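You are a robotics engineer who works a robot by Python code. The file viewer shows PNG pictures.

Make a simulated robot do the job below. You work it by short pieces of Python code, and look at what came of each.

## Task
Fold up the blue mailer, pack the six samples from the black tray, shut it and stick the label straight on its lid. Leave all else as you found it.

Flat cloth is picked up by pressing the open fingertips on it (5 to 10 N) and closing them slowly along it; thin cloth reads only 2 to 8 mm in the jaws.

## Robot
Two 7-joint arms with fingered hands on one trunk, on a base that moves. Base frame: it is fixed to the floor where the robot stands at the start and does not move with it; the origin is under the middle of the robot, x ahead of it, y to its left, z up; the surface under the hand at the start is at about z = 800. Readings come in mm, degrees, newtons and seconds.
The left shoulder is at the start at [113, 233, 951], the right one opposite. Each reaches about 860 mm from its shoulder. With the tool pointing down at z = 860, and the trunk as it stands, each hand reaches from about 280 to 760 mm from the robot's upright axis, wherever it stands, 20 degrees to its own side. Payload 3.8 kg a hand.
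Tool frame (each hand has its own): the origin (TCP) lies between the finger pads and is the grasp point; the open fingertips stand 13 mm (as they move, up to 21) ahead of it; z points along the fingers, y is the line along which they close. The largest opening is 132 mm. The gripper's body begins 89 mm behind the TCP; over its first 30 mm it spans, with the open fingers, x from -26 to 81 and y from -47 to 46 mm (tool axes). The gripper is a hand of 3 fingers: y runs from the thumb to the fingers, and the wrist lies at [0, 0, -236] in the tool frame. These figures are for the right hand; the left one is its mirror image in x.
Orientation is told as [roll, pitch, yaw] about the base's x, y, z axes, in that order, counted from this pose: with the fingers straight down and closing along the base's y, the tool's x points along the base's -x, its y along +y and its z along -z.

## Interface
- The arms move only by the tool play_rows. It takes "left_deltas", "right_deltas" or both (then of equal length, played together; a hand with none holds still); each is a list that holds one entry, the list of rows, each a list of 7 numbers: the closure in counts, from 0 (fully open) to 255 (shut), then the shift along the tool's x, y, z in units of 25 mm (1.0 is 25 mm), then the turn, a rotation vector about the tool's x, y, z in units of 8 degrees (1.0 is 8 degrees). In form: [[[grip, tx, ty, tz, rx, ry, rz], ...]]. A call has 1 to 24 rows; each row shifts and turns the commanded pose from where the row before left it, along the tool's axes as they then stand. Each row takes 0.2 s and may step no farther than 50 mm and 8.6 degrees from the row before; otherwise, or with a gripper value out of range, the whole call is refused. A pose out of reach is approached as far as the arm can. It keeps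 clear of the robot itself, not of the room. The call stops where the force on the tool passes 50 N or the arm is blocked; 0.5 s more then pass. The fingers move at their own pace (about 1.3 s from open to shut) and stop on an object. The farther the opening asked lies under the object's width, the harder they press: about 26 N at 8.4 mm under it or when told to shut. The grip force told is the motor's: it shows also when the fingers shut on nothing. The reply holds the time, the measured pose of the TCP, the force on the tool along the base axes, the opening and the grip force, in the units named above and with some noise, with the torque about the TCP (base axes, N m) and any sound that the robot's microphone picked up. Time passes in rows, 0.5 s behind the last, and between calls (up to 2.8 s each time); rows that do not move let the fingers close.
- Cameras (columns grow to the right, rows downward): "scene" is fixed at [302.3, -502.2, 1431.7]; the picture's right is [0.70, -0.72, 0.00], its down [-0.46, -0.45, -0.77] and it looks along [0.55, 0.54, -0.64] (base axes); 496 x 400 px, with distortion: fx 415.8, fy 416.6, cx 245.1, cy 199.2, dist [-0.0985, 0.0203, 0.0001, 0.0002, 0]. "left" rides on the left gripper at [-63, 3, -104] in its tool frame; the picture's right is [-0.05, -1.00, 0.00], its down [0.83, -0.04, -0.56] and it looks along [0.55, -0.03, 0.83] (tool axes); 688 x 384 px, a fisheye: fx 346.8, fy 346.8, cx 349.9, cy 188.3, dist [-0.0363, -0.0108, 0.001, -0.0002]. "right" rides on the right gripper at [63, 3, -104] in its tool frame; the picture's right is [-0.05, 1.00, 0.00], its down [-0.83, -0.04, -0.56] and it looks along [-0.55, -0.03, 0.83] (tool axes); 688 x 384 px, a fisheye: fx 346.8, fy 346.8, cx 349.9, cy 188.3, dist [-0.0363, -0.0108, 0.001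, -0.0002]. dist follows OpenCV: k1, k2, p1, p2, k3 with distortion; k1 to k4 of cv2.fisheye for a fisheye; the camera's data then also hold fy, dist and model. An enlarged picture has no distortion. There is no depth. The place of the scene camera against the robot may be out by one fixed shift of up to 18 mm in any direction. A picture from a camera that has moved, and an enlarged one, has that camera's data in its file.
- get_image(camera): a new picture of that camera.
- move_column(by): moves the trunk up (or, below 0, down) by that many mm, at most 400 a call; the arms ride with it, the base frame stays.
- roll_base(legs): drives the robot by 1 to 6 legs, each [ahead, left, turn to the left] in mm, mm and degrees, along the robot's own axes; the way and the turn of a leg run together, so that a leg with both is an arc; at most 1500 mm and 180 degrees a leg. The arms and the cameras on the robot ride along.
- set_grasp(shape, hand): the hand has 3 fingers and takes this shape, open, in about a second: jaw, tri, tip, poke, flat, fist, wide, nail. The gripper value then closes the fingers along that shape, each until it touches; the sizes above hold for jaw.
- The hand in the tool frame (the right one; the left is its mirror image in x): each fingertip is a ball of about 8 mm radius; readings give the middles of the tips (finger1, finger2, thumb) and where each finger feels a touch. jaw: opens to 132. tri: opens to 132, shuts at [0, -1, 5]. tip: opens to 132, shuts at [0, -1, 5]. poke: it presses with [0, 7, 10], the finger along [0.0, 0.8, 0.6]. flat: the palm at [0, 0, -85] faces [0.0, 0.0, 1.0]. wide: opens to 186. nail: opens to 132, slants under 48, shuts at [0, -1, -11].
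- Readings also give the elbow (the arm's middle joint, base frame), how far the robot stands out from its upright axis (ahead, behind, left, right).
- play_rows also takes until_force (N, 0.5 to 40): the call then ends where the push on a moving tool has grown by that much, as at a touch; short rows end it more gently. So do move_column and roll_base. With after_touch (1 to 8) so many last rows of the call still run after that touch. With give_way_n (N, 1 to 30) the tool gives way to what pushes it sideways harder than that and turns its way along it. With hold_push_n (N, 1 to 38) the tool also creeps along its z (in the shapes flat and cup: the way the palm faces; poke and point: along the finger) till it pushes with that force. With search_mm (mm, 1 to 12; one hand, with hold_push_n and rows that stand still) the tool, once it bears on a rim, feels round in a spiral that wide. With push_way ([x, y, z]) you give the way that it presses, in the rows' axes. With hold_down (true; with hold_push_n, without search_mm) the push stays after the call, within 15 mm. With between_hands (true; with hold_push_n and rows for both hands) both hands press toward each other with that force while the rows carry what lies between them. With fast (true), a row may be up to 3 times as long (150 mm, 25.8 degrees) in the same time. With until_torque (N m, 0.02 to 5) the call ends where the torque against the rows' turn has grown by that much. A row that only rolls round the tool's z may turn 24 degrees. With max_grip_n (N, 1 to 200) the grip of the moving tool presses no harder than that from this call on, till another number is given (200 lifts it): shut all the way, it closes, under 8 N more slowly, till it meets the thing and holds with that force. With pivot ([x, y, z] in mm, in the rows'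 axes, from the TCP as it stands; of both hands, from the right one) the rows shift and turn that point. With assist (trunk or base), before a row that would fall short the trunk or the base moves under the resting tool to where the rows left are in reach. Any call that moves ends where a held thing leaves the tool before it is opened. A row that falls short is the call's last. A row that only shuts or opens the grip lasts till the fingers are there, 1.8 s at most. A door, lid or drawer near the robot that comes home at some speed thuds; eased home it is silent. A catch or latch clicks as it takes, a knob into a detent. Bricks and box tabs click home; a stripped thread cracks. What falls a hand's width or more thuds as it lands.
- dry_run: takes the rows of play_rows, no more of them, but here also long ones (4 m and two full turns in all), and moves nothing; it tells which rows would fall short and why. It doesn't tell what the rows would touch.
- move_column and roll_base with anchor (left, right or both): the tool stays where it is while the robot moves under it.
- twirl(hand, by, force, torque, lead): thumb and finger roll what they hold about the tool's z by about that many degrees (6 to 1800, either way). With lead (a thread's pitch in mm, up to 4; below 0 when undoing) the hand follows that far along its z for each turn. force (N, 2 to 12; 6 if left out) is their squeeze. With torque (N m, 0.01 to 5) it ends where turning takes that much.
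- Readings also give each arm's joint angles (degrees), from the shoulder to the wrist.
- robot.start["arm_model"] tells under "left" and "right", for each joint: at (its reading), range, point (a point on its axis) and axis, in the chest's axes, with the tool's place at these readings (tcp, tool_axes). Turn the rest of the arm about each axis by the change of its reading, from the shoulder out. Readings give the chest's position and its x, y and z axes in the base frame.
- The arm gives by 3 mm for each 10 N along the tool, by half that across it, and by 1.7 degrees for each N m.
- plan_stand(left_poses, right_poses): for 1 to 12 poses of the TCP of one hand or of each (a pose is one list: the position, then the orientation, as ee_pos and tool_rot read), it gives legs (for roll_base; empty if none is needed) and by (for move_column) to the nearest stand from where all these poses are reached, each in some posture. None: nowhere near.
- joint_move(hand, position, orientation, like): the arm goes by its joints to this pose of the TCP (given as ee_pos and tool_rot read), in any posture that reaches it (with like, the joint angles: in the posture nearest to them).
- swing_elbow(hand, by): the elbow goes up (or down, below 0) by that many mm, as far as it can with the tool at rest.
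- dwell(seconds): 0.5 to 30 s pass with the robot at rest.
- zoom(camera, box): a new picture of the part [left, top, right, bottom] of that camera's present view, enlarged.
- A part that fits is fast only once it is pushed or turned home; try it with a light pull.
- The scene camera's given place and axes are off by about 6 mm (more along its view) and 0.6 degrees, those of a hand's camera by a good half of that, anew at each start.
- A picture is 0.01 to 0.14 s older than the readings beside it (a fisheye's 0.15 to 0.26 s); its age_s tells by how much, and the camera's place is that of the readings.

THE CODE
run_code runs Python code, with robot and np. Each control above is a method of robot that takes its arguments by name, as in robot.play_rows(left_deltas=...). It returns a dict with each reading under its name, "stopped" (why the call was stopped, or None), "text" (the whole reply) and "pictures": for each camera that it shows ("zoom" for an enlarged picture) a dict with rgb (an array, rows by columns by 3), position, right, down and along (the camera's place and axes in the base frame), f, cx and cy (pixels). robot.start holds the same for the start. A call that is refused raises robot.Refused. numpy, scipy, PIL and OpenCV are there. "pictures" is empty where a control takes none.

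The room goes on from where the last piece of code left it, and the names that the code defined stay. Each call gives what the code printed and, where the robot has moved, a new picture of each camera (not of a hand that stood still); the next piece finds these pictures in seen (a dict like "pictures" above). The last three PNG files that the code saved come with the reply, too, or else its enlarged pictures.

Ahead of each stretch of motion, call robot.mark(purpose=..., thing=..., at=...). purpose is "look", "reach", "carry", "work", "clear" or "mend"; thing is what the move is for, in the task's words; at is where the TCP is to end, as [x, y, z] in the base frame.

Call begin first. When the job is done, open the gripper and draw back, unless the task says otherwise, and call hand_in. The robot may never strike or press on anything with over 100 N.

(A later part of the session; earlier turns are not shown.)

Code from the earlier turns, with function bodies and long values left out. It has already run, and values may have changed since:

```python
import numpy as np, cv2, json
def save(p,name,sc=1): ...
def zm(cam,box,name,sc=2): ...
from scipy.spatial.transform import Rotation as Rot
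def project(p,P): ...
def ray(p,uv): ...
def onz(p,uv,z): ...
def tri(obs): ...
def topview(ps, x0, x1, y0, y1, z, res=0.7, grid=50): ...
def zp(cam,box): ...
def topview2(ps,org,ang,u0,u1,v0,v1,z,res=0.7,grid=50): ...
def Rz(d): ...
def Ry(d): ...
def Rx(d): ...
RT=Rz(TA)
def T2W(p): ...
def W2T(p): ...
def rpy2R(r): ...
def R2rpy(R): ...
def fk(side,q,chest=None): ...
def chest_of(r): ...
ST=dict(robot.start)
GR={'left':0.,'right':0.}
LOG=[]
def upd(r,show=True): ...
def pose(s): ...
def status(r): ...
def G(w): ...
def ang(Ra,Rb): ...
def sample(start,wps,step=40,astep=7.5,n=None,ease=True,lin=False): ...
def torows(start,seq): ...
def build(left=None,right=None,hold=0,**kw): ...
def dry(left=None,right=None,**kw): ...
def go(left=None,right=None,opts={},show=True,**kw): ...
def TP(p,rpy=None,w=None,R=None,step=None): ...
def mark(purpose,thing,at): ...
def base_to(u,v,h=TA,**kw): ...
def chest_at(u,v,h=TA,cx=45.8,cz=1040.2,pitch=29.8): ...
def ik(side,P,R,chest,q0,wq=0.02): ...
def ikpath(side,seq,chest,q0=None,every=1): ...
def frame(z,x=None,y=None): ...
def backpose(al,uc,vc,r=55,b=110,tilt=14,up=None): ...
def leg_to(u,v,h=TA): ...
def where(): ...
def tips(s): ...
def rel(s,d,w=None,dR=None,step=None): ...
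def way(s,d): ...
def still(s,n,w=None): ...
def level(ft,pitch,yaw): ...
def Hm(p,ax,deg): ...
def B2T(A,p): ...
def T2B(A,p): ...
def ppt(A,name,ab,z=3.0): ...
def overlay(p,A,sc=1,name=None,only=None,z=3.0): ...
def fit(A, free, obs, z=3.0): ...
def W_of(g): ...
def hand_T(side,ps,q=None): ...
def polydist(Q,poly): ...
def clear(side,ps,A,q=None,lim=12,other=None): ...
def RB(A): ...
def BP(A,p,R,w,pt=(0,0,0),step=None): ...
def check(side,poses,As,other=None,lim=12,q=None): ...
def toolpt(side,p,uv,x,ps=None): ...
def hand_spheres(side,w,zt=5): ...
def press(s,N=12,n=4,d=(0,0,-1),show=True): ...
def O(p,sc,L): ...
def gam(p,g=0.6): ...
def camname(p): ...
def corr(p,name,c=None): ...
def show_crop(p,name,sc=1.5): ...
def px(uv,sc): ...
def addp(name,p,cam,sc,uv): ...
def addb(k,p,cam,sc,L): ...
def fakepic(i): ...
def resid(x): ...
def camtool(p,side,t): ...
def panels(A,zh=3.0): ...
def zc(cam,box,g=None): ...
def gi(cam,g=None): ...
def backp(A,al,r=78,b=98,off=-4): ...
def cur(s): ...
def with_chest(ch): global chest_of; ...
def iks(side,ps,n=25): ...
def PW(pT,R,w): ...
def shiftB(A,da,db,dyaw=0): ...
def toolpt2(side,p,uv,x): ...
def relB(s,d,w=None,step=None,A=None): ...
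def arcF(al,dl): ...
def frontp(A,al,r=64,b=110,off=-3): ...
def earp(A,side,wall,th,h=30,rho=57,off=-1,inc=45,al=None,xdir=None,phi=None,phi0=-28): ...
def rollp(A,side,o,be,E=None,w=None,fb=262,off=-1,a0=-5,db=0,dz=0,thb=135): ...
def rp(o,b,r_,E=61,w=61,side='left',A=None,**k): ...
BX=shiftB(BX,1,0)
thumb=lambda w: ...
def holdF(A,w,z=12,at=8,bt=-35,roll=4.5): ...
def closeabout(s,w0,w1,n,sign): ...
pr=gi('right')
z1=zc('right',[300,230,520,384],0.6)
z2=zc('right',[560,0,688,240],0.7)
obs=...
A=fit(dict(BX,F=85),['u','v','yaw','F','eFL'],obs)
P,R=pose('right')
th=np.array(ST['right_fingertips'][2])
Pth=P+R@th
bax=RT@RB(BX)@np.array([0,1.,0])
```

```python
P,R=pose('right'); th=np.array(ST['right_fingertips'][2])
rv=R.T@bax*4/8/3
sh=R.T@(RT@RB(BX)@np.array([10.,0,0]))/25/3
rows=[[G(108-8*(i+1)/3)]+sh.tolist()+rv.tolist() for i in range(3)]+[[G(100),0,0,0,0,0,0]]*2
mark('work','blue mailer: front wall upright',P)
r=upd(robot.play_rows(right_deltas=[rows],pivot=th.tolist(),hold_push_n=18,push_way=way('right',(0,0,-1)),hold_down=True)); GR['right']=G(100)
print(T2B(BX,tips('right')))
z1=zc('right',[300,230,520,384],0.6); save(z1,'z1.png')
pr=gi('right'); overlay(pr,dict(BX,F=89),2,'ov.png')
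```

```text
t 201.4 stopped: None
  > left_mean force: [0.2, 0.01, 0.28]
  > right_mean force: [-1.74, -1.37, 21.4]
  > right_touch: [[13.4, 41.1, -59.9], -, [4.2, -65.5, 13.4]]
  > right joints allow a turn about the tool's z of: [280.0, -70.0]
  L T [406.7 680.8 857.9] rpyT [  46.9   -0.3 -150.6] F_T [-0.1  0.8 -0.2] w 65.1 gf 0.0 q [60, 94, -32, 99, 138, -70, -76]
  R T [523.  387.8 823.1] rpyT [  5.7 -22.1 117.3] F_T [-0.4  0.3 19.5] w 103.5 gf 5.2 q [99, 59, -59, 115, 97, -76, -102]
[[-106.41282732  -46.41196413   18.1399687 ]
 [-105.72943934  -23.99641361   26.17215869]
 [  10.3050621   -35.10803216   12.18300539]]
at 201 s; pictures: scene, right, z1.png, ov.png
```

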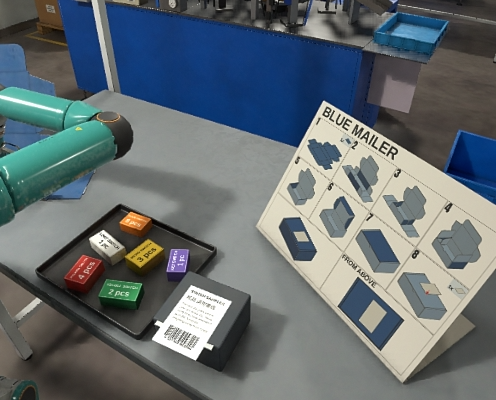

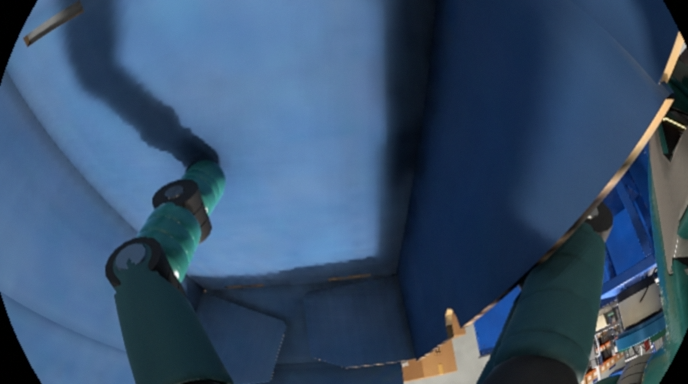

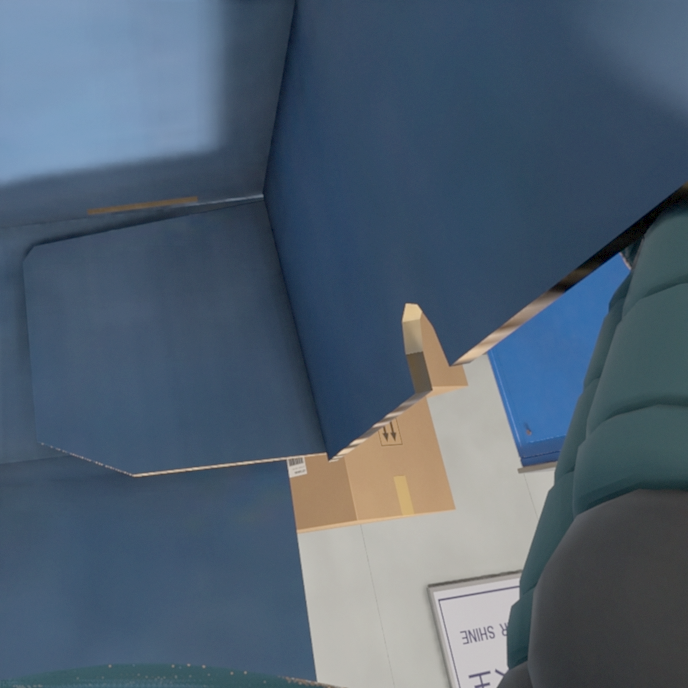

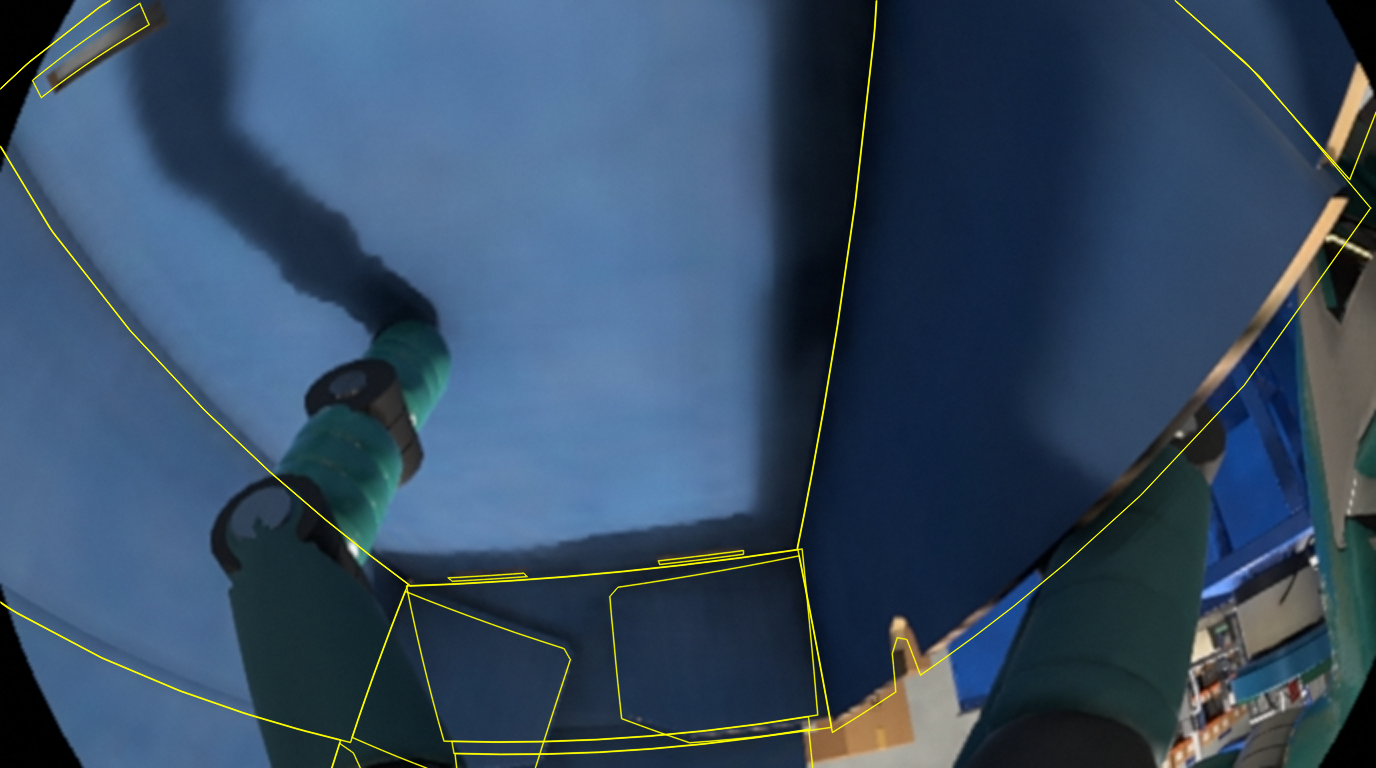

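```python
BX.update(F=88.5,eFL=86)
def rq(o,b,r_,E,w=None,side='left',A=None,**k):
    return rollp(A or BX,side,o,b,fb=206+r_,E=E,w=w,off=-.5,a0=-3,**k)
seq=[(55,8,62,50,66),(78,15,62,58,66),(90,30,62,61,66),(90,50,62,61,66),(90,70,61,61,68),(90,90,60,62,72),(90,105,59,64,None),(90,120,58,69,None),(90,135,58,75,None),(90,150,58,81,None),(90,165,58,86,None),(90,178,58,88,None)]
P_=[rq(*s) for s in seq]; As=[dict(BX,oL=s[0],iL=s[1]) for s in seq]
print([round(W_of(p[2])) for p in P_])
oth=hand_T('right',(*pose('right'),G(103)),ST['right_joint angles'])
check('left',P_,As,other=oth)
print(ST['left_joint angles'])
```

```text
[66, 66, 66, 66, 68, 72, 67, 60, 51, 39, 26, 13]
0 [ -3. 243.  98.]  [73, 92, -33, 104, 129, -74, -60] ['iL/f-tip -1', 'iL/f+ 8']
1 [ -3. 185. 128.]  [89, 83, -38, 108, 117, -81, -41] ['iL/f+tip -0']
2 [ -3. 139. 128.]  [95, 76, -42, 110, 112, -83, -31] ['iL/f+tip -1']
3 [ -3. 120. 116.]  [96, 73, -44, 111, 109, -81, -28] ['iL/f+tip -0']
4 [ -3. 106.  98.]  [95, 71, -45, 111, 106, -79, -27] ['eFL/thtip 7', 'oL/thtip 5', 'sL/thtip 7', 'iL/f+tip -0']
5 [ -3. 101.  77.]  [94, 70, -47, 112, 104, -78, -27] ['eFL/thtip 0', 'eFL/th 12', 'oL/thtip 2', 'iL/f+tip -0']
6 [ -3. 100.  63.]  [94, 69, -48, 112, 101, -78, -26] ['eFL/thtip -3', 'eFL/th 6', 'eBL/thtip 7', 'oL/thtip -1', 'oL/th 8', 'iL/f-tip -1']
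7 [ -3. 101.  53.]  [96, 67, -51, 112, 98, -82, -23] ['eFL/thtip -3', 'eFL/th 4', 'eBL/thtip 7', 'oL/thtip -0', 'oL/th 7', 'iL/f+tip -1']
8 [ -3. 104.  43.]  [99, 64, -54, 111, 95, -86, -21] ['eFL/thtip -3', 'eFL/th 2', 'eBL/thtip 8', 'oL/thtip -1', 'oL/th 5', 'iL/f-tip -1', 'iL/f+ 10']
9 [ -3. 109.  36.]  [102, 62, -57, 110, 93, -90, -18] ['eFL/thtip -3', 'eFL/th -0', 'eBL/thtip 7', 'eBL/th 11', 'oL/thtip -1', 'oL/th 2', 'iL/f-tip -1', 'iL/f- 7']
10 [ -3. 115.  30.]  [103, 60, -60, 110, 91, -94, -17] ['eFL/thtip -3', 'eFL/th -0', 'eBL/thtip 8', 'eBL/th 10', 'oL/thtip -0', 'oL/th 2', 'iL/f-tip -1', 'iL/f+ 5']
11 [ -3. 121.  25.]  [104, 60, -61, 110, 91, -95, -17] ['base/f+tip 10', 'eFL/thtip -3', 'eFL/th 1', 'eBL/thtip 8', 'eBL/th 9', 'oL/thtip -1', 'oL/th 4', 'iL/f+tip -0', 'iL/f+ 3', 'table/thtip 12']
[59.8, 93.9, -31.9, 99.1, 137.8, -69.5, -76.1]
at 201 s; pictures: none, as the robot has not moved
```

```python
mark('work','blue mailer: left side wall',P_[-1][0])
go(left=P_[:4],step=25)
pr=gi('right'); overlay(pr,dict(BX,oL=90,iL=50),2,'ov.png')
z1=zc('right',[170,200,450,384],0.6); save(z1,'z1.png')
```

```text
t 203.6 stopped: None
  > left_touch: [-, [11.6, 41.9, 14.0], -]
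  > right_touch: [[14.0, 40.7, -60.0], -, [5.1, -65.1, 11.6]]
  > left joints allow a turn about the tool's z of: [140.0, -210.0]
  L T [488.1 548.  916.2] rpyT [ 2.950e+01 -1.000e-01 -1.505e+02] F_T [0.4 0.1 0.2] w 65.1 gf 0.1 q [94, 73, -43, 110, 109, -81, -28]
  R T [523.6 387.2 820.7] rpyT [  6.1 -22.1 117.4] F_T [-0.5  1.3 17.2] w 92.5 gf 0.4 q [98, 59, -59, 115, 97, -77, -103]
at 204 s; pictures: scene, right, left, ov.png, z1.png
```

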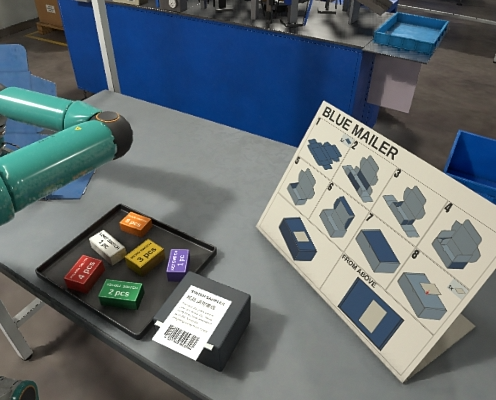

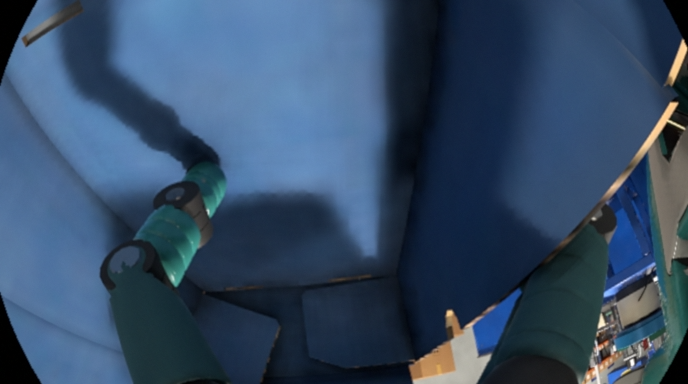

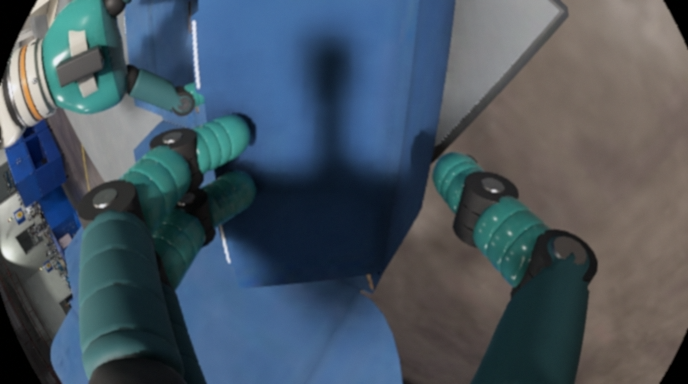

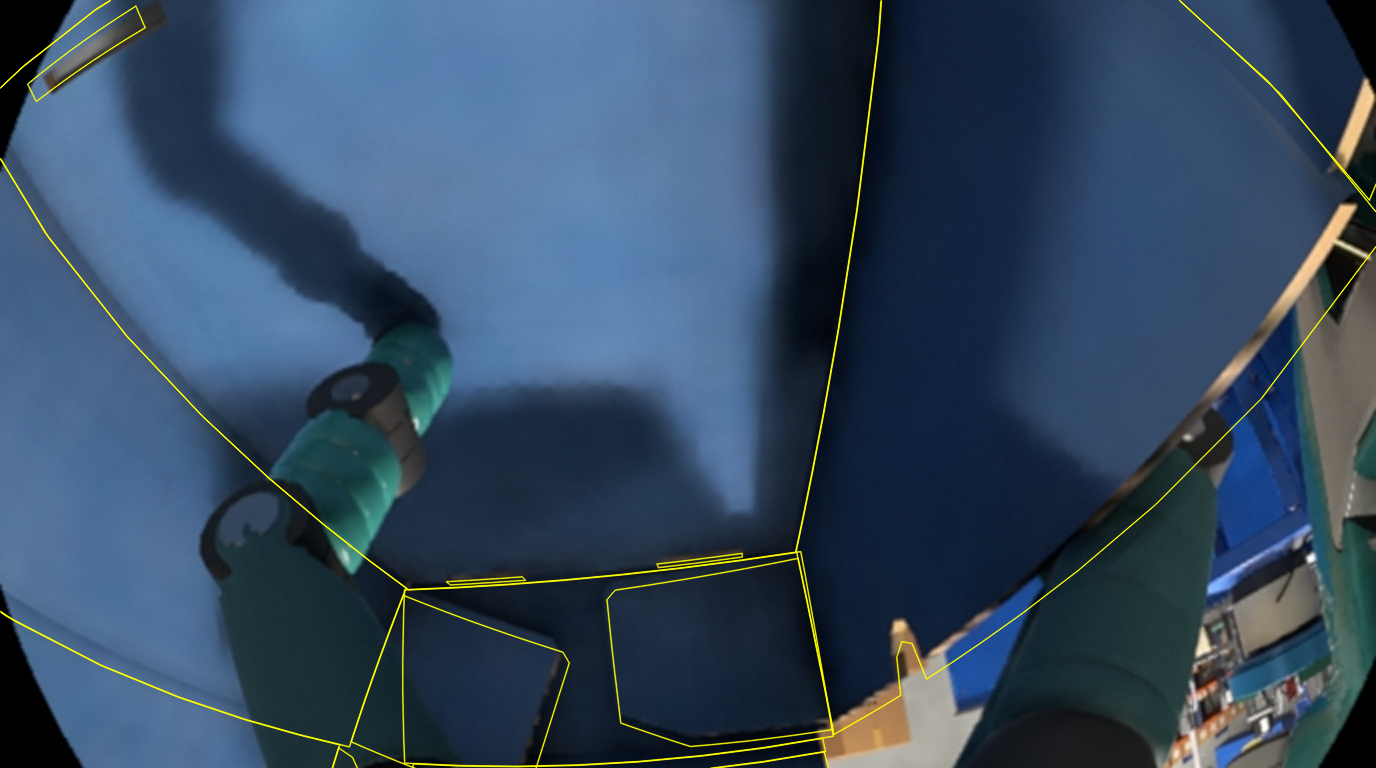

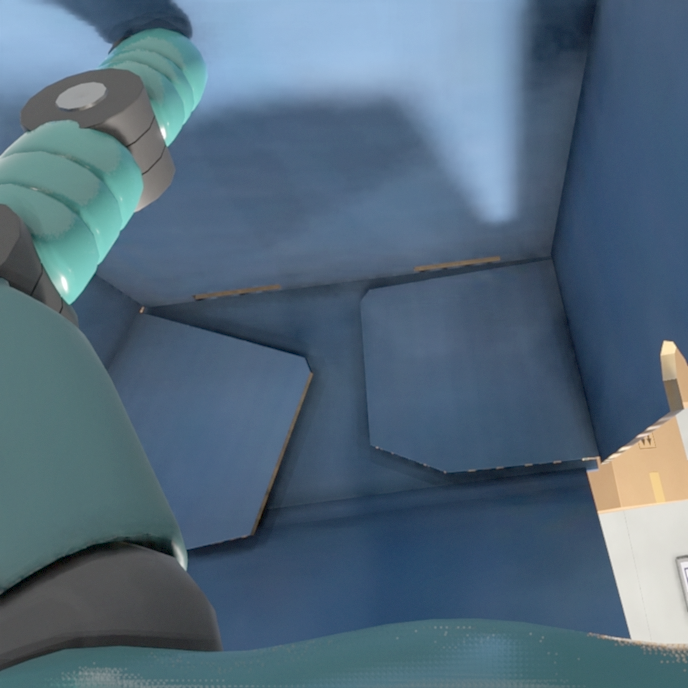

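```python
go(left=P_[4:7],step=12,opts=dict(until_force=7),ease=False)
print(T2B(BX,tips('left')).round(1),T2B(BX,tips('right')).round(1))
z1=zc('right',[170,200,450,384],0.6); save(z1,'z1.png')
```

```text
t 205.9 stopped: stopped in row 4 (left hand): the force on the tool changed by as much as was asked; the commanded pose now lies on the row's line, as far along as the tool got
  > left_touch: [[-12.6, 45.2, 14.0], -, -]
  > right_touch: [[13.4, 40.6, -60.0], -, [5.2, -65.5, 11.4]]
  > left joints allow a turn about the tool's z of: [140.0, -200.0]
  > stopped in row 4 (left hand): the force on the tool changed by as much as was asked; the commanded pose now lies on the row's line, as far along as the tool got
  L T [493.3 532.2 887.3] rpyT [  28.6    0.3 -150.6] F_T [-0.7  1.3  2.7] w 71.2 gf 0.1 q [93, 70, -45, 112, 104, -79, -27]
  R T [523.4 387.1 820.6] rpyT [  6.1 -22.1 117.4] F_T [ 0.1  1.8 17.9] w 92.5 gf 0.7 q [98, 59, -59, 115, 97, -77, -103]
[[-16.9  63.  102.4]
 [  6.9  61.6 103.9]
 [ -4.1 140.6  62. ]] [[-104.   -46.9   16.4]
 [-102.7  -24.2   24.1]
 [   9.4  -35.8   10.9]]
at 206 s; pictures: scene, left, z1.png
```

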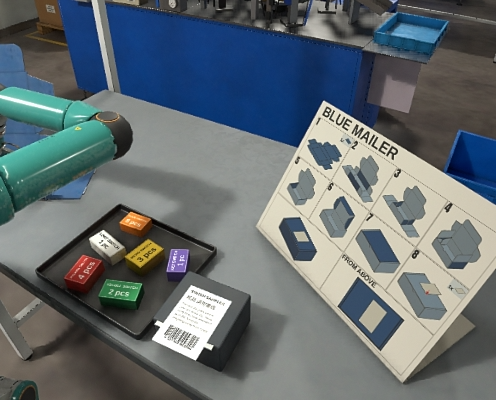

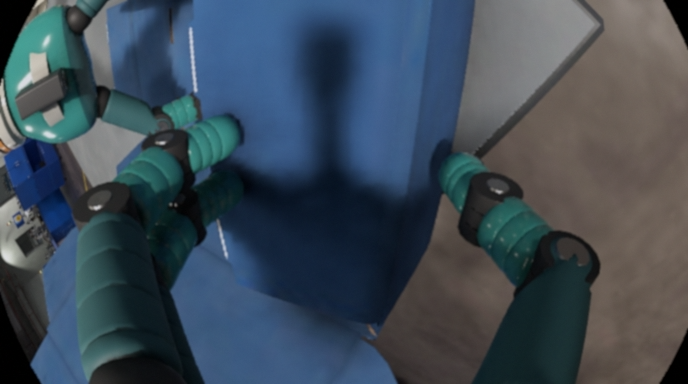

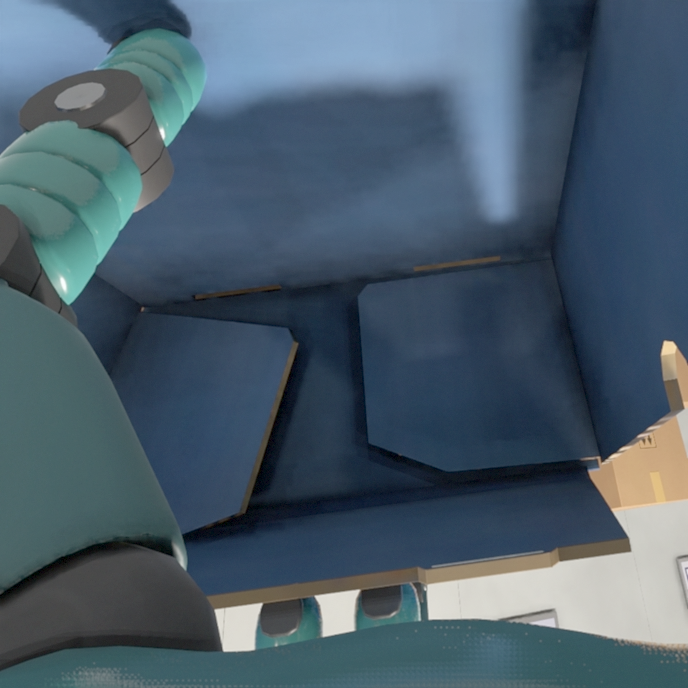

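```python
obs=O(z1,1,[('eBL',(88,198.7),(292,330)),('eBL',(138.5,198.7),(241,513)),('iL',(-76,279),(628,540)),('iL',(-58,282),(556,548)),('iL',(-29,282),(420,569)),('eFL',(-88,198.7),(358,293)),('eFL',(-138.5,198.7),(368,443)),('eFL',(-151,174),(445,471)),('F',(-81,122),(551,258)),('base',(81,122),(142,306)),('F',(-156,122),(600,463)),('base',(-59.6,118.5),(499,259)),('base',(26.8,118.5),(280,288)),('base',(59.6,118.5),(194,297))])
A=fit(dict(BX,oL=90,iL=80,eBL=110),['u','v','eBL','B','iL','oL','eFL','F'],obs)
overlay(z1,A,1,'ov.png')
z2=zc('left',[200,200,460,384],0.7); save(z2,'z2.png')
print(LOG[-1]['text'])
```

```text
{'u': 547.4, 'v': 443.1, 'eBL': 113.4, 'B': 75.9, 'iL': 84.2, 'oL': 87.2, 'eFL': 100.5, 'F': 89.4} res [0.9 0.6 1.3 0.4 1.6 1.  1.4 2.5 1.8 2.  3.7 0.8 1.2 1.7]
clock: 205.9
left_ee_pos: [355.4, 632.6, 887.3]
left_tool_rot: [28.6, 0.3, -137.1]
left_contact_force: [-1.0, 1.1, 2.7]
left_torque: [-0.13, -0.09, -0.01]
left_gripper_width: 71.2
left_finger_force: 0.1
left_shape: jaw
left_fingertips: [[-12.3, 43.3, 5.5], [11.5, 45.2, 5.0], [0.4, -44.2, 3.9]]
left_touch: [[-12.6, 45.2, 14.0], -, -]
left_joint angles: [92.9, 70.0, -44.6, 112.2, 104.0, -78.8, -26.7]
left_elbow: [-0.7, 787.8, 1017.8]
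right_ee_pos: [418.6, 498.6, 820.6]
right_tool_rot: [6.1, -22.1, 130.9]
right_contact_force: [-0.3, 1.8, 17.9]
right_still pressing with: 18
right_torque: [0.74, -0.85, 0.09]
right_gripper_width: 92.5
right_finger_force: 0.7
right_shape: jaw
right_fingertips: [[11.6, 54.2, 4.8], [-12.3, 53.5, 6.2], [-0.1, -59.3, 3.5]]
right_touch: [[13.4, 40.6, -60.0], -, [5.2, -65.5, 11.4]]
right_joint angles: [98.4, 58.9, -58.9, 114.7, 96.9, -76.6, -103.2]
right_elbow: [617.1, 178.5, 1005.5]
left joints allow a turn about the tool's z of: [140.0, -200.0]
trunk travel left (down, up): [-339.0, 143.0]
robot x, y, heading: [72.2, 227.3, 42.7]
stands out: [533.0, 280.0, 533.0, 473.0]
chest position: [104.1, 258.9, 1038.3]
chest axes: [[0.6368, 0.5881, -0.4986], [-0.6786, 0.7345, -0.0003], [0.3661, 0.3385, 0.8668]]
stopped in row 4 (left hand): the force on the tool changed by as much as was asked; the commanded pose now lies on the row's line, as far along as the tool got
at 206 s; pictures: ov.png, z2.png
```

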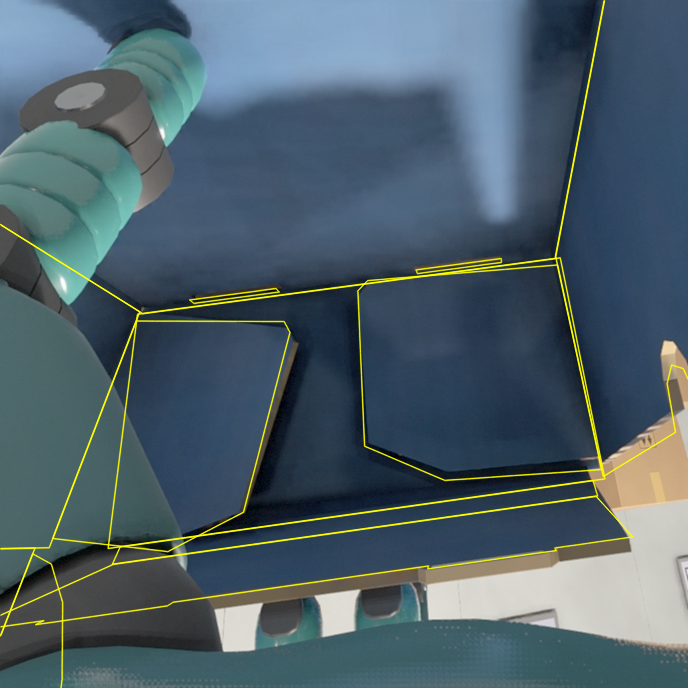

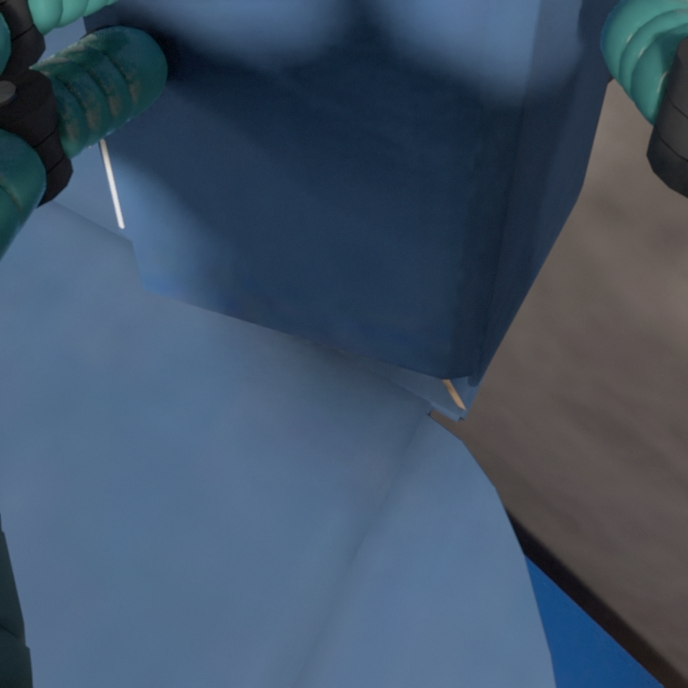

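```python
BX.update(u=547.6,v=443.5)
P_=[rq(*s) for s in seq]
go(left=P_[5:8],step=12,opts=dict(until_force=12),ease=False)
print(T2B(BX,tips('left')).round(1),T2B(BX,tips('right')).round(1))
z1=zc('right',[170,200,450,384],0.6); save(z1,'z1.png')
```

```text
t 207.3 stopped: stopped in row 2 (left hand): the force on the tool changed by as much as was asked; the commanded pose now lies on the row's line, as far along as the tool got
  > left_touch: [[-11.3, 43.0, 13.8], [12.0, 43.2, 14.7], -]
  > right_touch: [[13.9, 41.7, -60.9], -, [5.2, -66.6, 10.9]]
  > left joints allow a turn about the tool's z of: [140.0, -200.0]
  > stopped in row 2 (left hand): the force on the tool changed by as much as was asked; the commanded pose now lies on the row's line, as far along as the tool got
  L T [493.3 531.6 884.7] rpyT [ 2.790e+01 -1.000e-01 -1.508e+02] F_T [-1.3  1.1  4.7] w 68.5 gf 0.1 q [93, 69, -45, 112, 103, -80, -26]
  R T [523.1 386.9 820.4] rpyT [  6.  -22.1 117.5] F_T [-0.9  3.2 17.7] w 92.6 gf 0.4 q [98, 59, -59, 115, 97, -76, -103]
[[-16.9  63.9  99.5]
 [  7.4  64.4  99.3]
 [ -3.5 140.1  60.2]] [[-103.8  -46.7   16.2]
 [-102.6  -24.1   23.8]
 [   9.9  -35.6   11.5]]
at 207 s; pictures: scene, left, z1.png
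```

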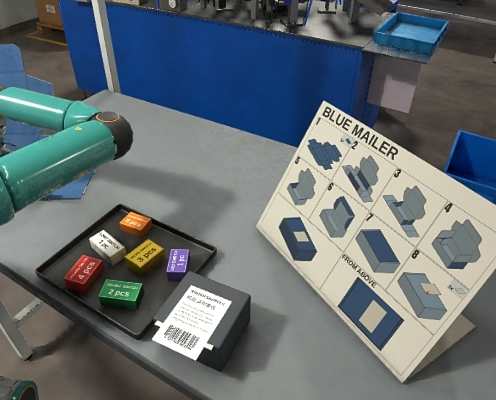

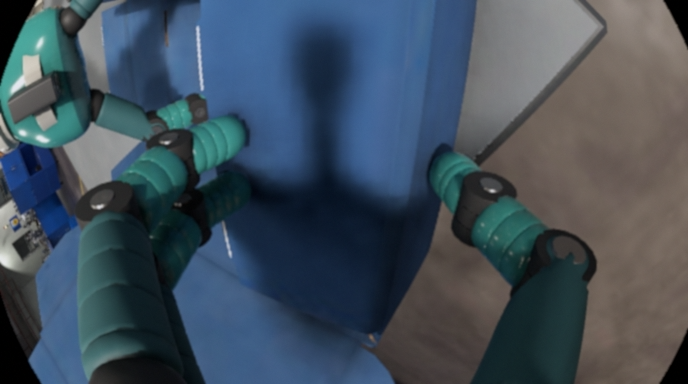

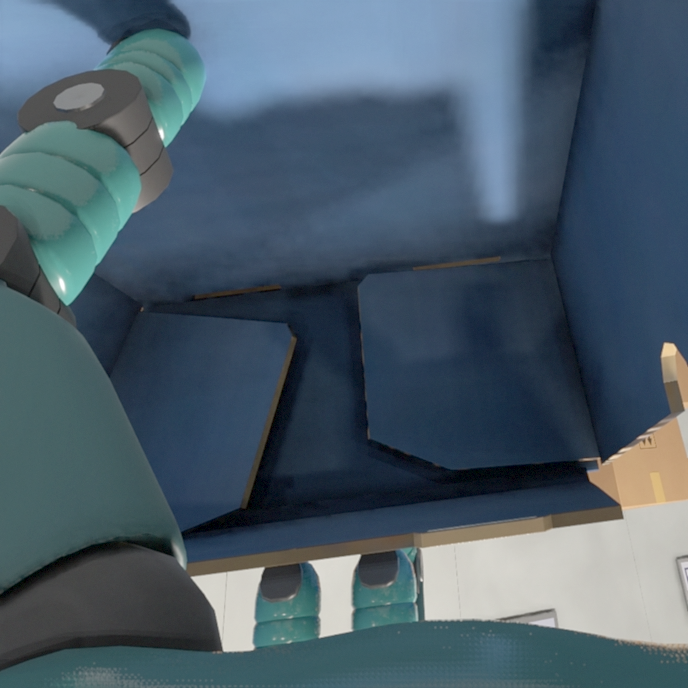

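```python
BX.update(B=77,eBL=115,eFL=102,oL=89,iL=85)
def pinchB(A,back=0,E=30,w=70,a=82.5,b=-116,z=50,roll=0):
    e=np.radians(E); R=frame([0,np.cos(e),-np.sin(e)],y=[-1,0,0]); R=Ry(roll)@R
    return BP(A,np.array([a,b,z])-R[:,2]*back,R,w,pt=(0,0,4))
Pc=pose('right')
def Rb(E,yaw=0,roll=0):
    e=np.radians(E); return Rz(yaw)@Ry(roll)@frame([0,np.cos(e),-np.sin(e)],y=[-1,0,0])
print(T2B(BX,W2T(Pc[0])), (RB(BX).T@RT.T@Pc[1]).round(2))
wp=[BP(BX,[-50,-58,75],Rb(64,0,5),104),BP(BX,[-40,-100,112],Rb(52),95),BP(BX,[10,-185,115],Rb(38),80),pinchB(BX,118,a=80),pinchB(BX,70,a=88),pinchB(BX,0)]
sq=sample(cur('right'),wp)
check('right',sq,dict(BX,F=80),lim=14)
print(clear('right',pinchB(BX,0,w=3),dict(BX,B=90),lim=20))
r=dry(right=wp)
```

```text
[-49.1014467  -37.36959784  19.7       ] [[-0.03 -1.   -0.09]
 [-0.93 -0.01  0.38]
 [-0.38  0.1  -0.92]]
0 [-50. -42.  36.]  [99, 61, -57, 116, 99, -77, -103] ['F/f-tip 5', 'F/f+ -6']
1 [-50. -56.  71.]  [99, 65, -53, 117, 104, -77, -105] ['F/f+tip 4', 'F/f+ 6']
2 [-47. -76.  99.]  [96, 72, -48, 119, 108, -73, -110] ['F/f+tip 8']
3 [ -39. -103.  112.]  [89, 79, -42, 119, 114, -68, -120] []
4 [ -24. -137.  114.]  [81, 83, -37, 115, 122, -65, -132] []
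5 [  -1. -173.  115.]  [74, 85, -33, 107, 130, -67, -145] []
6 [  30. -201.  115.]  [73, 82, -32, 96, 134, -71, -154] []
7 [  70. -222.  113.]  [76, 76, -32, 82, 135, -78, -160] []
8 [  85. -207.  103.]  [77, 72, -33, 79, 134, -77, -161] []
9 [  88. -170.   81.]  [77, 69, -36, 81, 131, -73, -160] []
10 [  86. -136.   62.]  [77, 66, -37, 84, 128, -68, -158] []
11 [  82. -119.   52.]  [77, 64, -38, 86, 127, -65, -157] []
['B/thtip -4', 'B/f- 6', 'lid/f-tip 7', 'lid/f- 11', 'eBR/f+tip -4', 'eBR/th 5', 'wR/f-tip 9', 'wR/f- 9']
dry 12 rows: every row is in reach
right fingertips at the last pose, as now bent (base frame): [[533.0, 488.0, 833.0], [526.0, 498.0, 854.0], [615.0, 568.0, 839.0]]
at 207 s; pictures: scene
```

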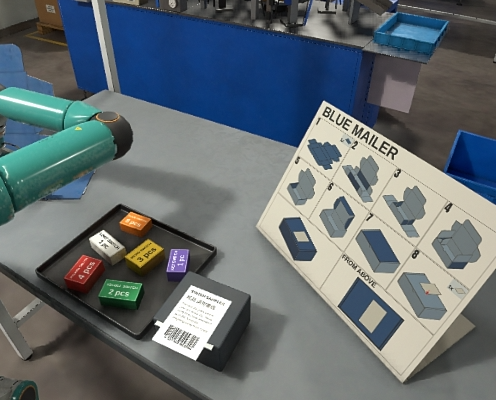

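```python
wp[0]=BP(BX,[-54,-56,75],Rb(65,0,5),112); wp[1]=BP(BX,[-44,-100,116],Rb(52),100); wp[2]=BP(BX,[10,-185,118],Rb(38),82)
mark('reach','blue mailer: back wall',wp[-1][0])
go(right=wp)
print(T2B(BX,tips('left')).round(1),T2B(BX,tips('right')).round(1))
pr=gi('right'); overlay(pr,dict(BX,F=78),2,'ov.png')
```

```text
t 210.3 stopped: None
  > left_touch: [-, [12.8, 43.4, 14.6], -]
  > right joints allow a turn about the tool's z of: [350.0, -20.0]
  L T [495.2 531.4 883.1] rpyT [ 2.720e+01 -1.000e-01 -1.508e+02] F_T [-0.6  0.   2.5] w 67.5 gf 0.0 q [93, 69, -46, 112, 103, -80, -26]
  R T [678.4 378.5 842.9] rpyT [  5.2 -59.4 114.5] F_T [ 0.2 -0.5  0.5] w 69.6 gf 0.2 q [75, 63, -36, 85, 125, -68, -154]
[[-15.4  62.6  97.4]
 [  8.7  61.9  96.5]
 [ -1.9 139.3  59. ]] [[  39.8 -121.7   31.5]
 [  39.2 -110.    51.9]
 [ 125.7 -117.    38.7]]
at 210 s; pictures: scene, right, ov.png
```

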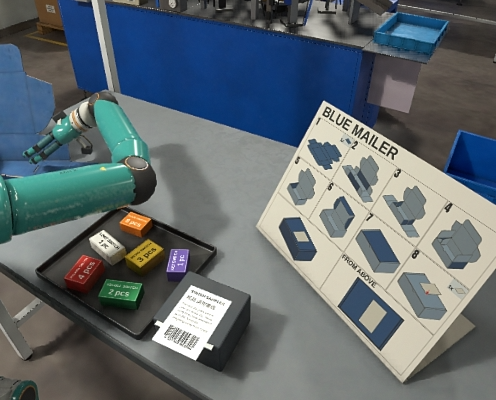

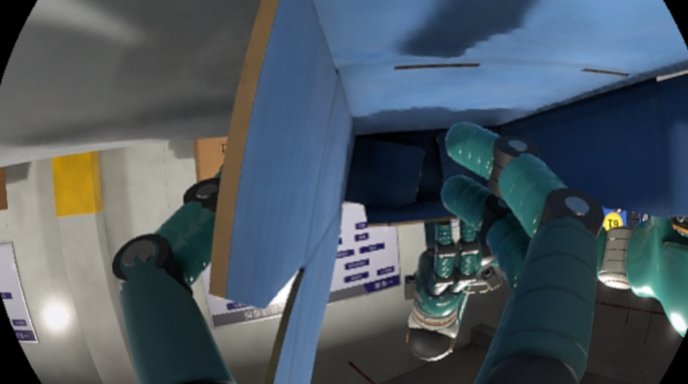

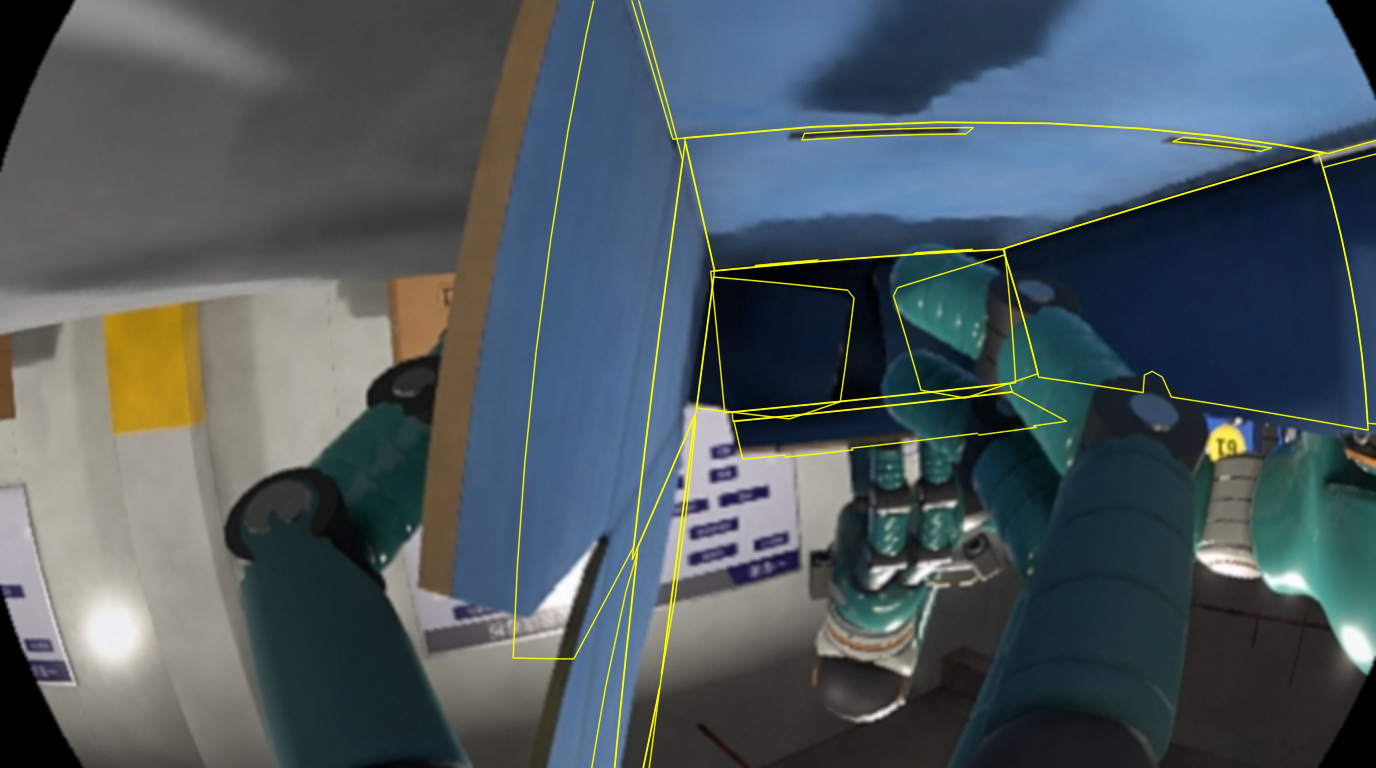

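```python
tgt=pinchB(BX,0,w=0,z=46,a=83,roll=1)
mark('work','blue mailer: back wall upright',tgt[0])
go(right=[tgt],n=6,hold=2,opts=dict(max_grip_n=16)) if False else None
sq=sample(cur('right'),[tgt],n=7); rows=torows(cur('right'),sq+[sq[-1]]*2)
r=upd(robot.play_rows(right_deltas=[rows],max_grip_n=16)); GR['right']=255
print(T2B(BX,tips('left')).round(1),T2B(BX,tips('right')).round(1))
pr=gi('right'); overlay(pr,dict(BX,F=78,B=89,eBL=90),2,'ov.png')
z1=zc('right',[330,110,550,240],0.55); save(z1,'z1.png')
```

```text
t 212.6 stopped: None
  > left_mean force: [-1.15, 0.57, 2.38]
  > left_touch: [-, [11.5, 43.1, 14.2], -]
  > right_mean force: [0.12, -0.08, 0.0]
  > right joints allow a turn about the tool's z of: [350.0, -20.0]
  L T [495.4 530.9 883.2] rpyT [  27.3   -0.2 -150.9] F_T [-0.2  0.4  2.3] w 67.8 gf 0.3 q [93, 69, -46, 112, 103, -80, -26]
  R T [679.9 378.4 848.6] rpyT [  2.4 -59.9 117.1] F_T [-0.3 -0.   0.2] w 9.7 gf 7.3 q [75, 63, -36, 86, 124, -67, -155]
[[-15.5  62.1  97.6]
 [  8.5  62.2  97.7]
 [ -2.  138.7  59. ]] [[  77.6 -121.7   34.4]
 [  76.7 -109.9   55.3]
 [ 106.3 -116.7   45.3]]
at 213 s; pictures: scene, right, ov.png, z1.png
```

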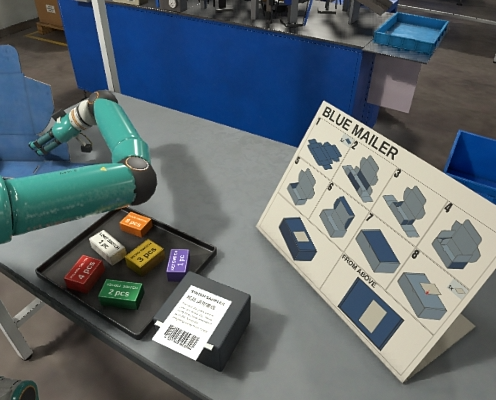

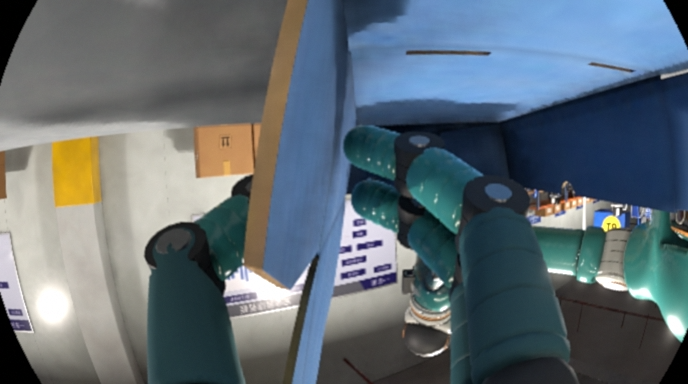

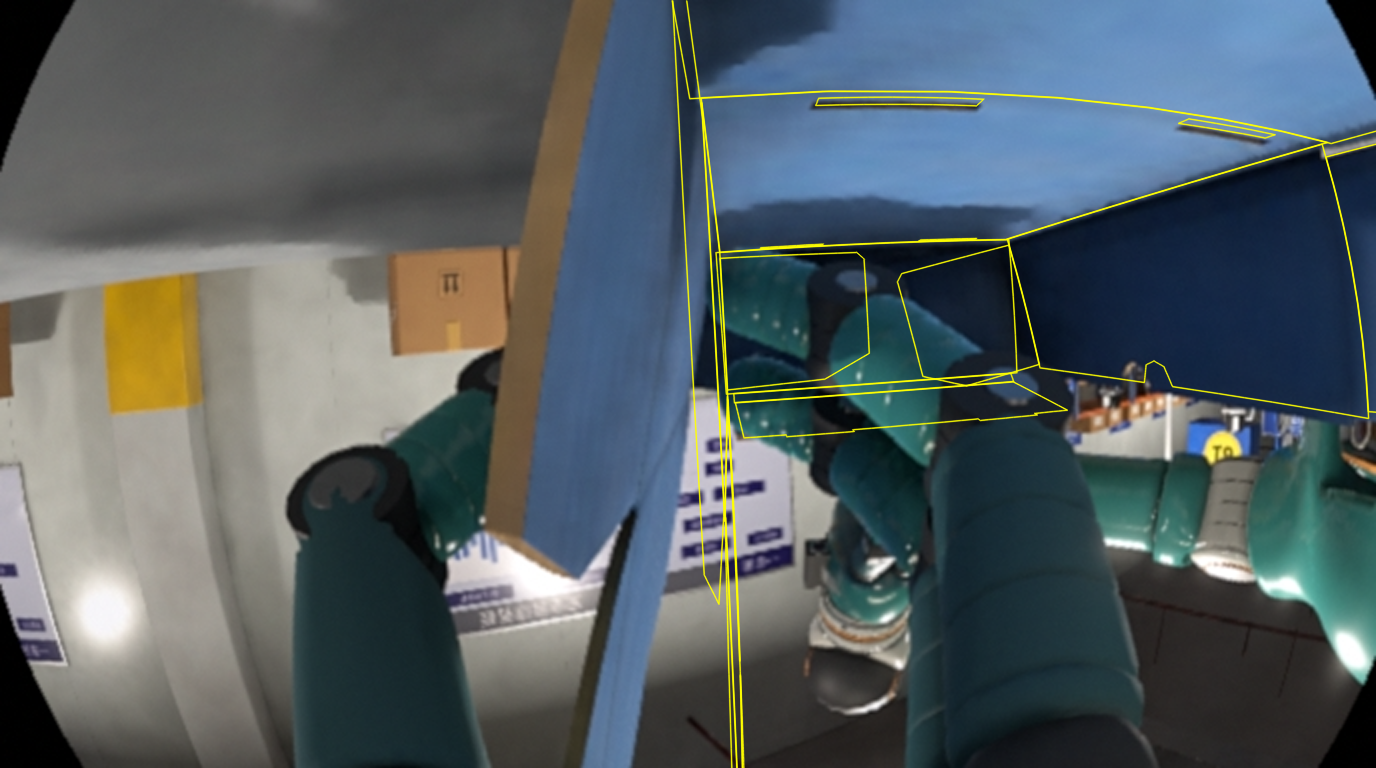

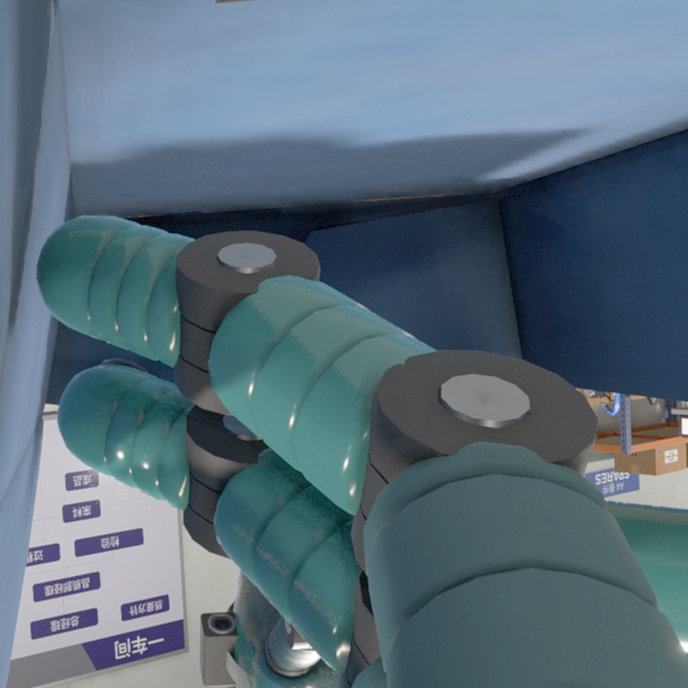

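```python
print([l for l in LOG[-1]['text'].split('\n') if l.startswith('right')])
t1=pinchB(BX,0,w=0,z=45,a=94.5,roll=10)
sq=sample(cur('right'),[t1],n=3); rows=torows(cur('right'),sq+[sq[-1]]*3)
r=upd(robot.play_rows(right_deltas=[rows],max_grip_n=16)); GR['right']=255
print(T2B(BX,tips('left')).round(1),T2B(BX,tips('right')).round(1))
```

```text
['right_ee_pos: [572.8, 526.7, 848.6]', 'right_tool_rot: [2.4, -59.9, 130.6]', 'right_contact_force: [-0.3, -0.1, 0.2]', 'right_mean force: [0.12, -0.08, 0.0]', 'right_torque: [0.01, -0.03, 0.0]', 'right_gripper_width: 9.7', 'right_finger_force: 7.3', 'right_shape: jaw', 'right_fingertips: [[11.9, 5.7, 6.7], [-12.1, 7.0, 6.4], [-0.6, -22.8, 5.3]]', 'right_joint angles: [74.9, 62.8, -35.5, 85.5, 124.5, -67.3, -154.9]', 'right_elbow: [608.0, 99.3, 939.0]', "right joints allow a turn about the tool's z of: [350.0, -20.0]"]
t 214.5 stopped: None
  > left_mean force: [0.81, -0.23, 1.19]
  > left_touch: [[-9.7, 43.2, 13.7], [14.3, 42.8, 14.0], -]
  > right_mean force: [-1.38, -0.4, 2.47]
  > right_touch: [[11.9, -3.9, 4.9], [-10.6, -4.9, 2.8], [0.5, -6.8, 2.2]]
  > right joints allow a turn about the tool's z of: [340.0, -20.0]
  L T [495.4 530.8 881.7] rpyT [  27.2   -0.3 -150.8] F_T [ 0.4 -0.5  1.7] w 67.9 gf 0.0 q [93, 69, -46, 112, 103, -80, -26]
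  R T [688.  386.  849.9] rpyT [ 19.4 -58.5 103. ] F_T [-1.6  0.6  2.4] w 4.0 gf 16.0 q [80, 59, -38, 76, 127, -75, -151]
[[-15.5  62.   96.1]
 [  8.5  62.1  96.1]
 [ -2.1 138.7  57.6]] [[  90.2 -120.9   37.5]
 [  94.6 -110.1   59.1]
 [ 107.9 -115.8   45. ]]
at 215 s; pictures: scene, right
```

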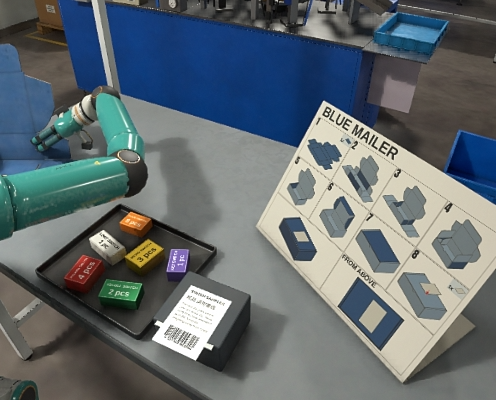

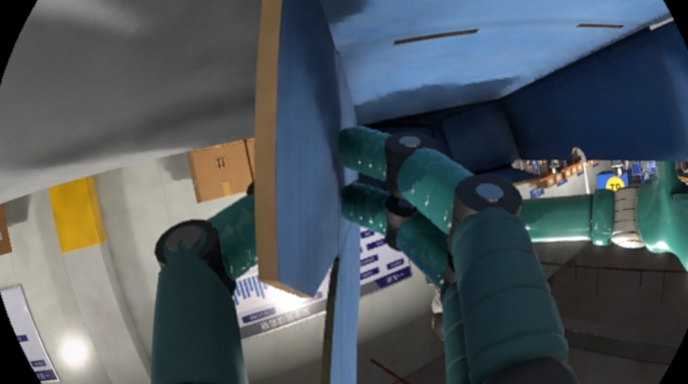

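```python
def aboutB(s,pB,axB,deg,A=None,w=None,extra=(0,0,0)):
    A=A or BX; P,R=pose(s); C=T2W(B2T(A,np.array(pB,float))); ax=RT@RB(A)@np.array(axB,float)
    dR=Rot.from_rotvec(ax*np.radians(deg)).as_matrix()
    return (C+dR@(P-C)+RT@RB(A)@np.array(extra,float),dR@R,GR[s] if w is None else G(w))
t2=aboutB('right',[88,-116,3],[0,1,0],-10.5)
go(right=[t2],n=4) if False else None
sq=sample(cur('right'),[t2],n=4); rows=torows(cur('right'),sq)
r=upd(robot.play_rows(right_deltas=[rows]))
print(T2B(BX,tips('left')).round(1),T2B(BX,tips('right')).round(1))
pr=gi('right'); overlay(pr,dict(BX,F=78,B=89,eBL=90),2,'ov.png')
z1=zc('right',[330,90,550,240],0.55); save(z1,'z1.png')
z2=zc('left',[150,160,460,384],0.7); save(z2,'z2.png')
```

```text
t 215.8 stopped: None
  > left_touch: [[-9.5, 42.9, 15.2], -, -]
  > right_touch: [[12.5, -4.3, 5.1], [-11.4, -5.4, 3.3], [-0.2, -8.4, 1.7]]
  > right joints allow a turn about the tool's z of: [350.0, -20.0]
  L T [495.4 531.  881.5] rpyT [  27.2   -0.3 -150.8] F_T [0.  1.3 1.3] w 67.2 gf 0.0 q [93, 69, -46, 112, 103, -80, -26]
  R T [680.9 382.4 849.6] rpyT [ -1.2 -60.  120.4] F_T [0.2 1.1 3. ] w 4.0 gf 15.8 q [75, 63, -36, 86, 124, -66, -156]
[[-14.8  62.   95. ]
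 [  8.9  63.6  95.8]
 [ -2.1 138.9  57.4]] [[  84.5 -120.5   36.6]
 [  85.9 -110.    57.3]
 [ 100.6 -115.5   47.3]]
at 216 s; pictures: scene, right, ov.png, z1.png, z2.png
```

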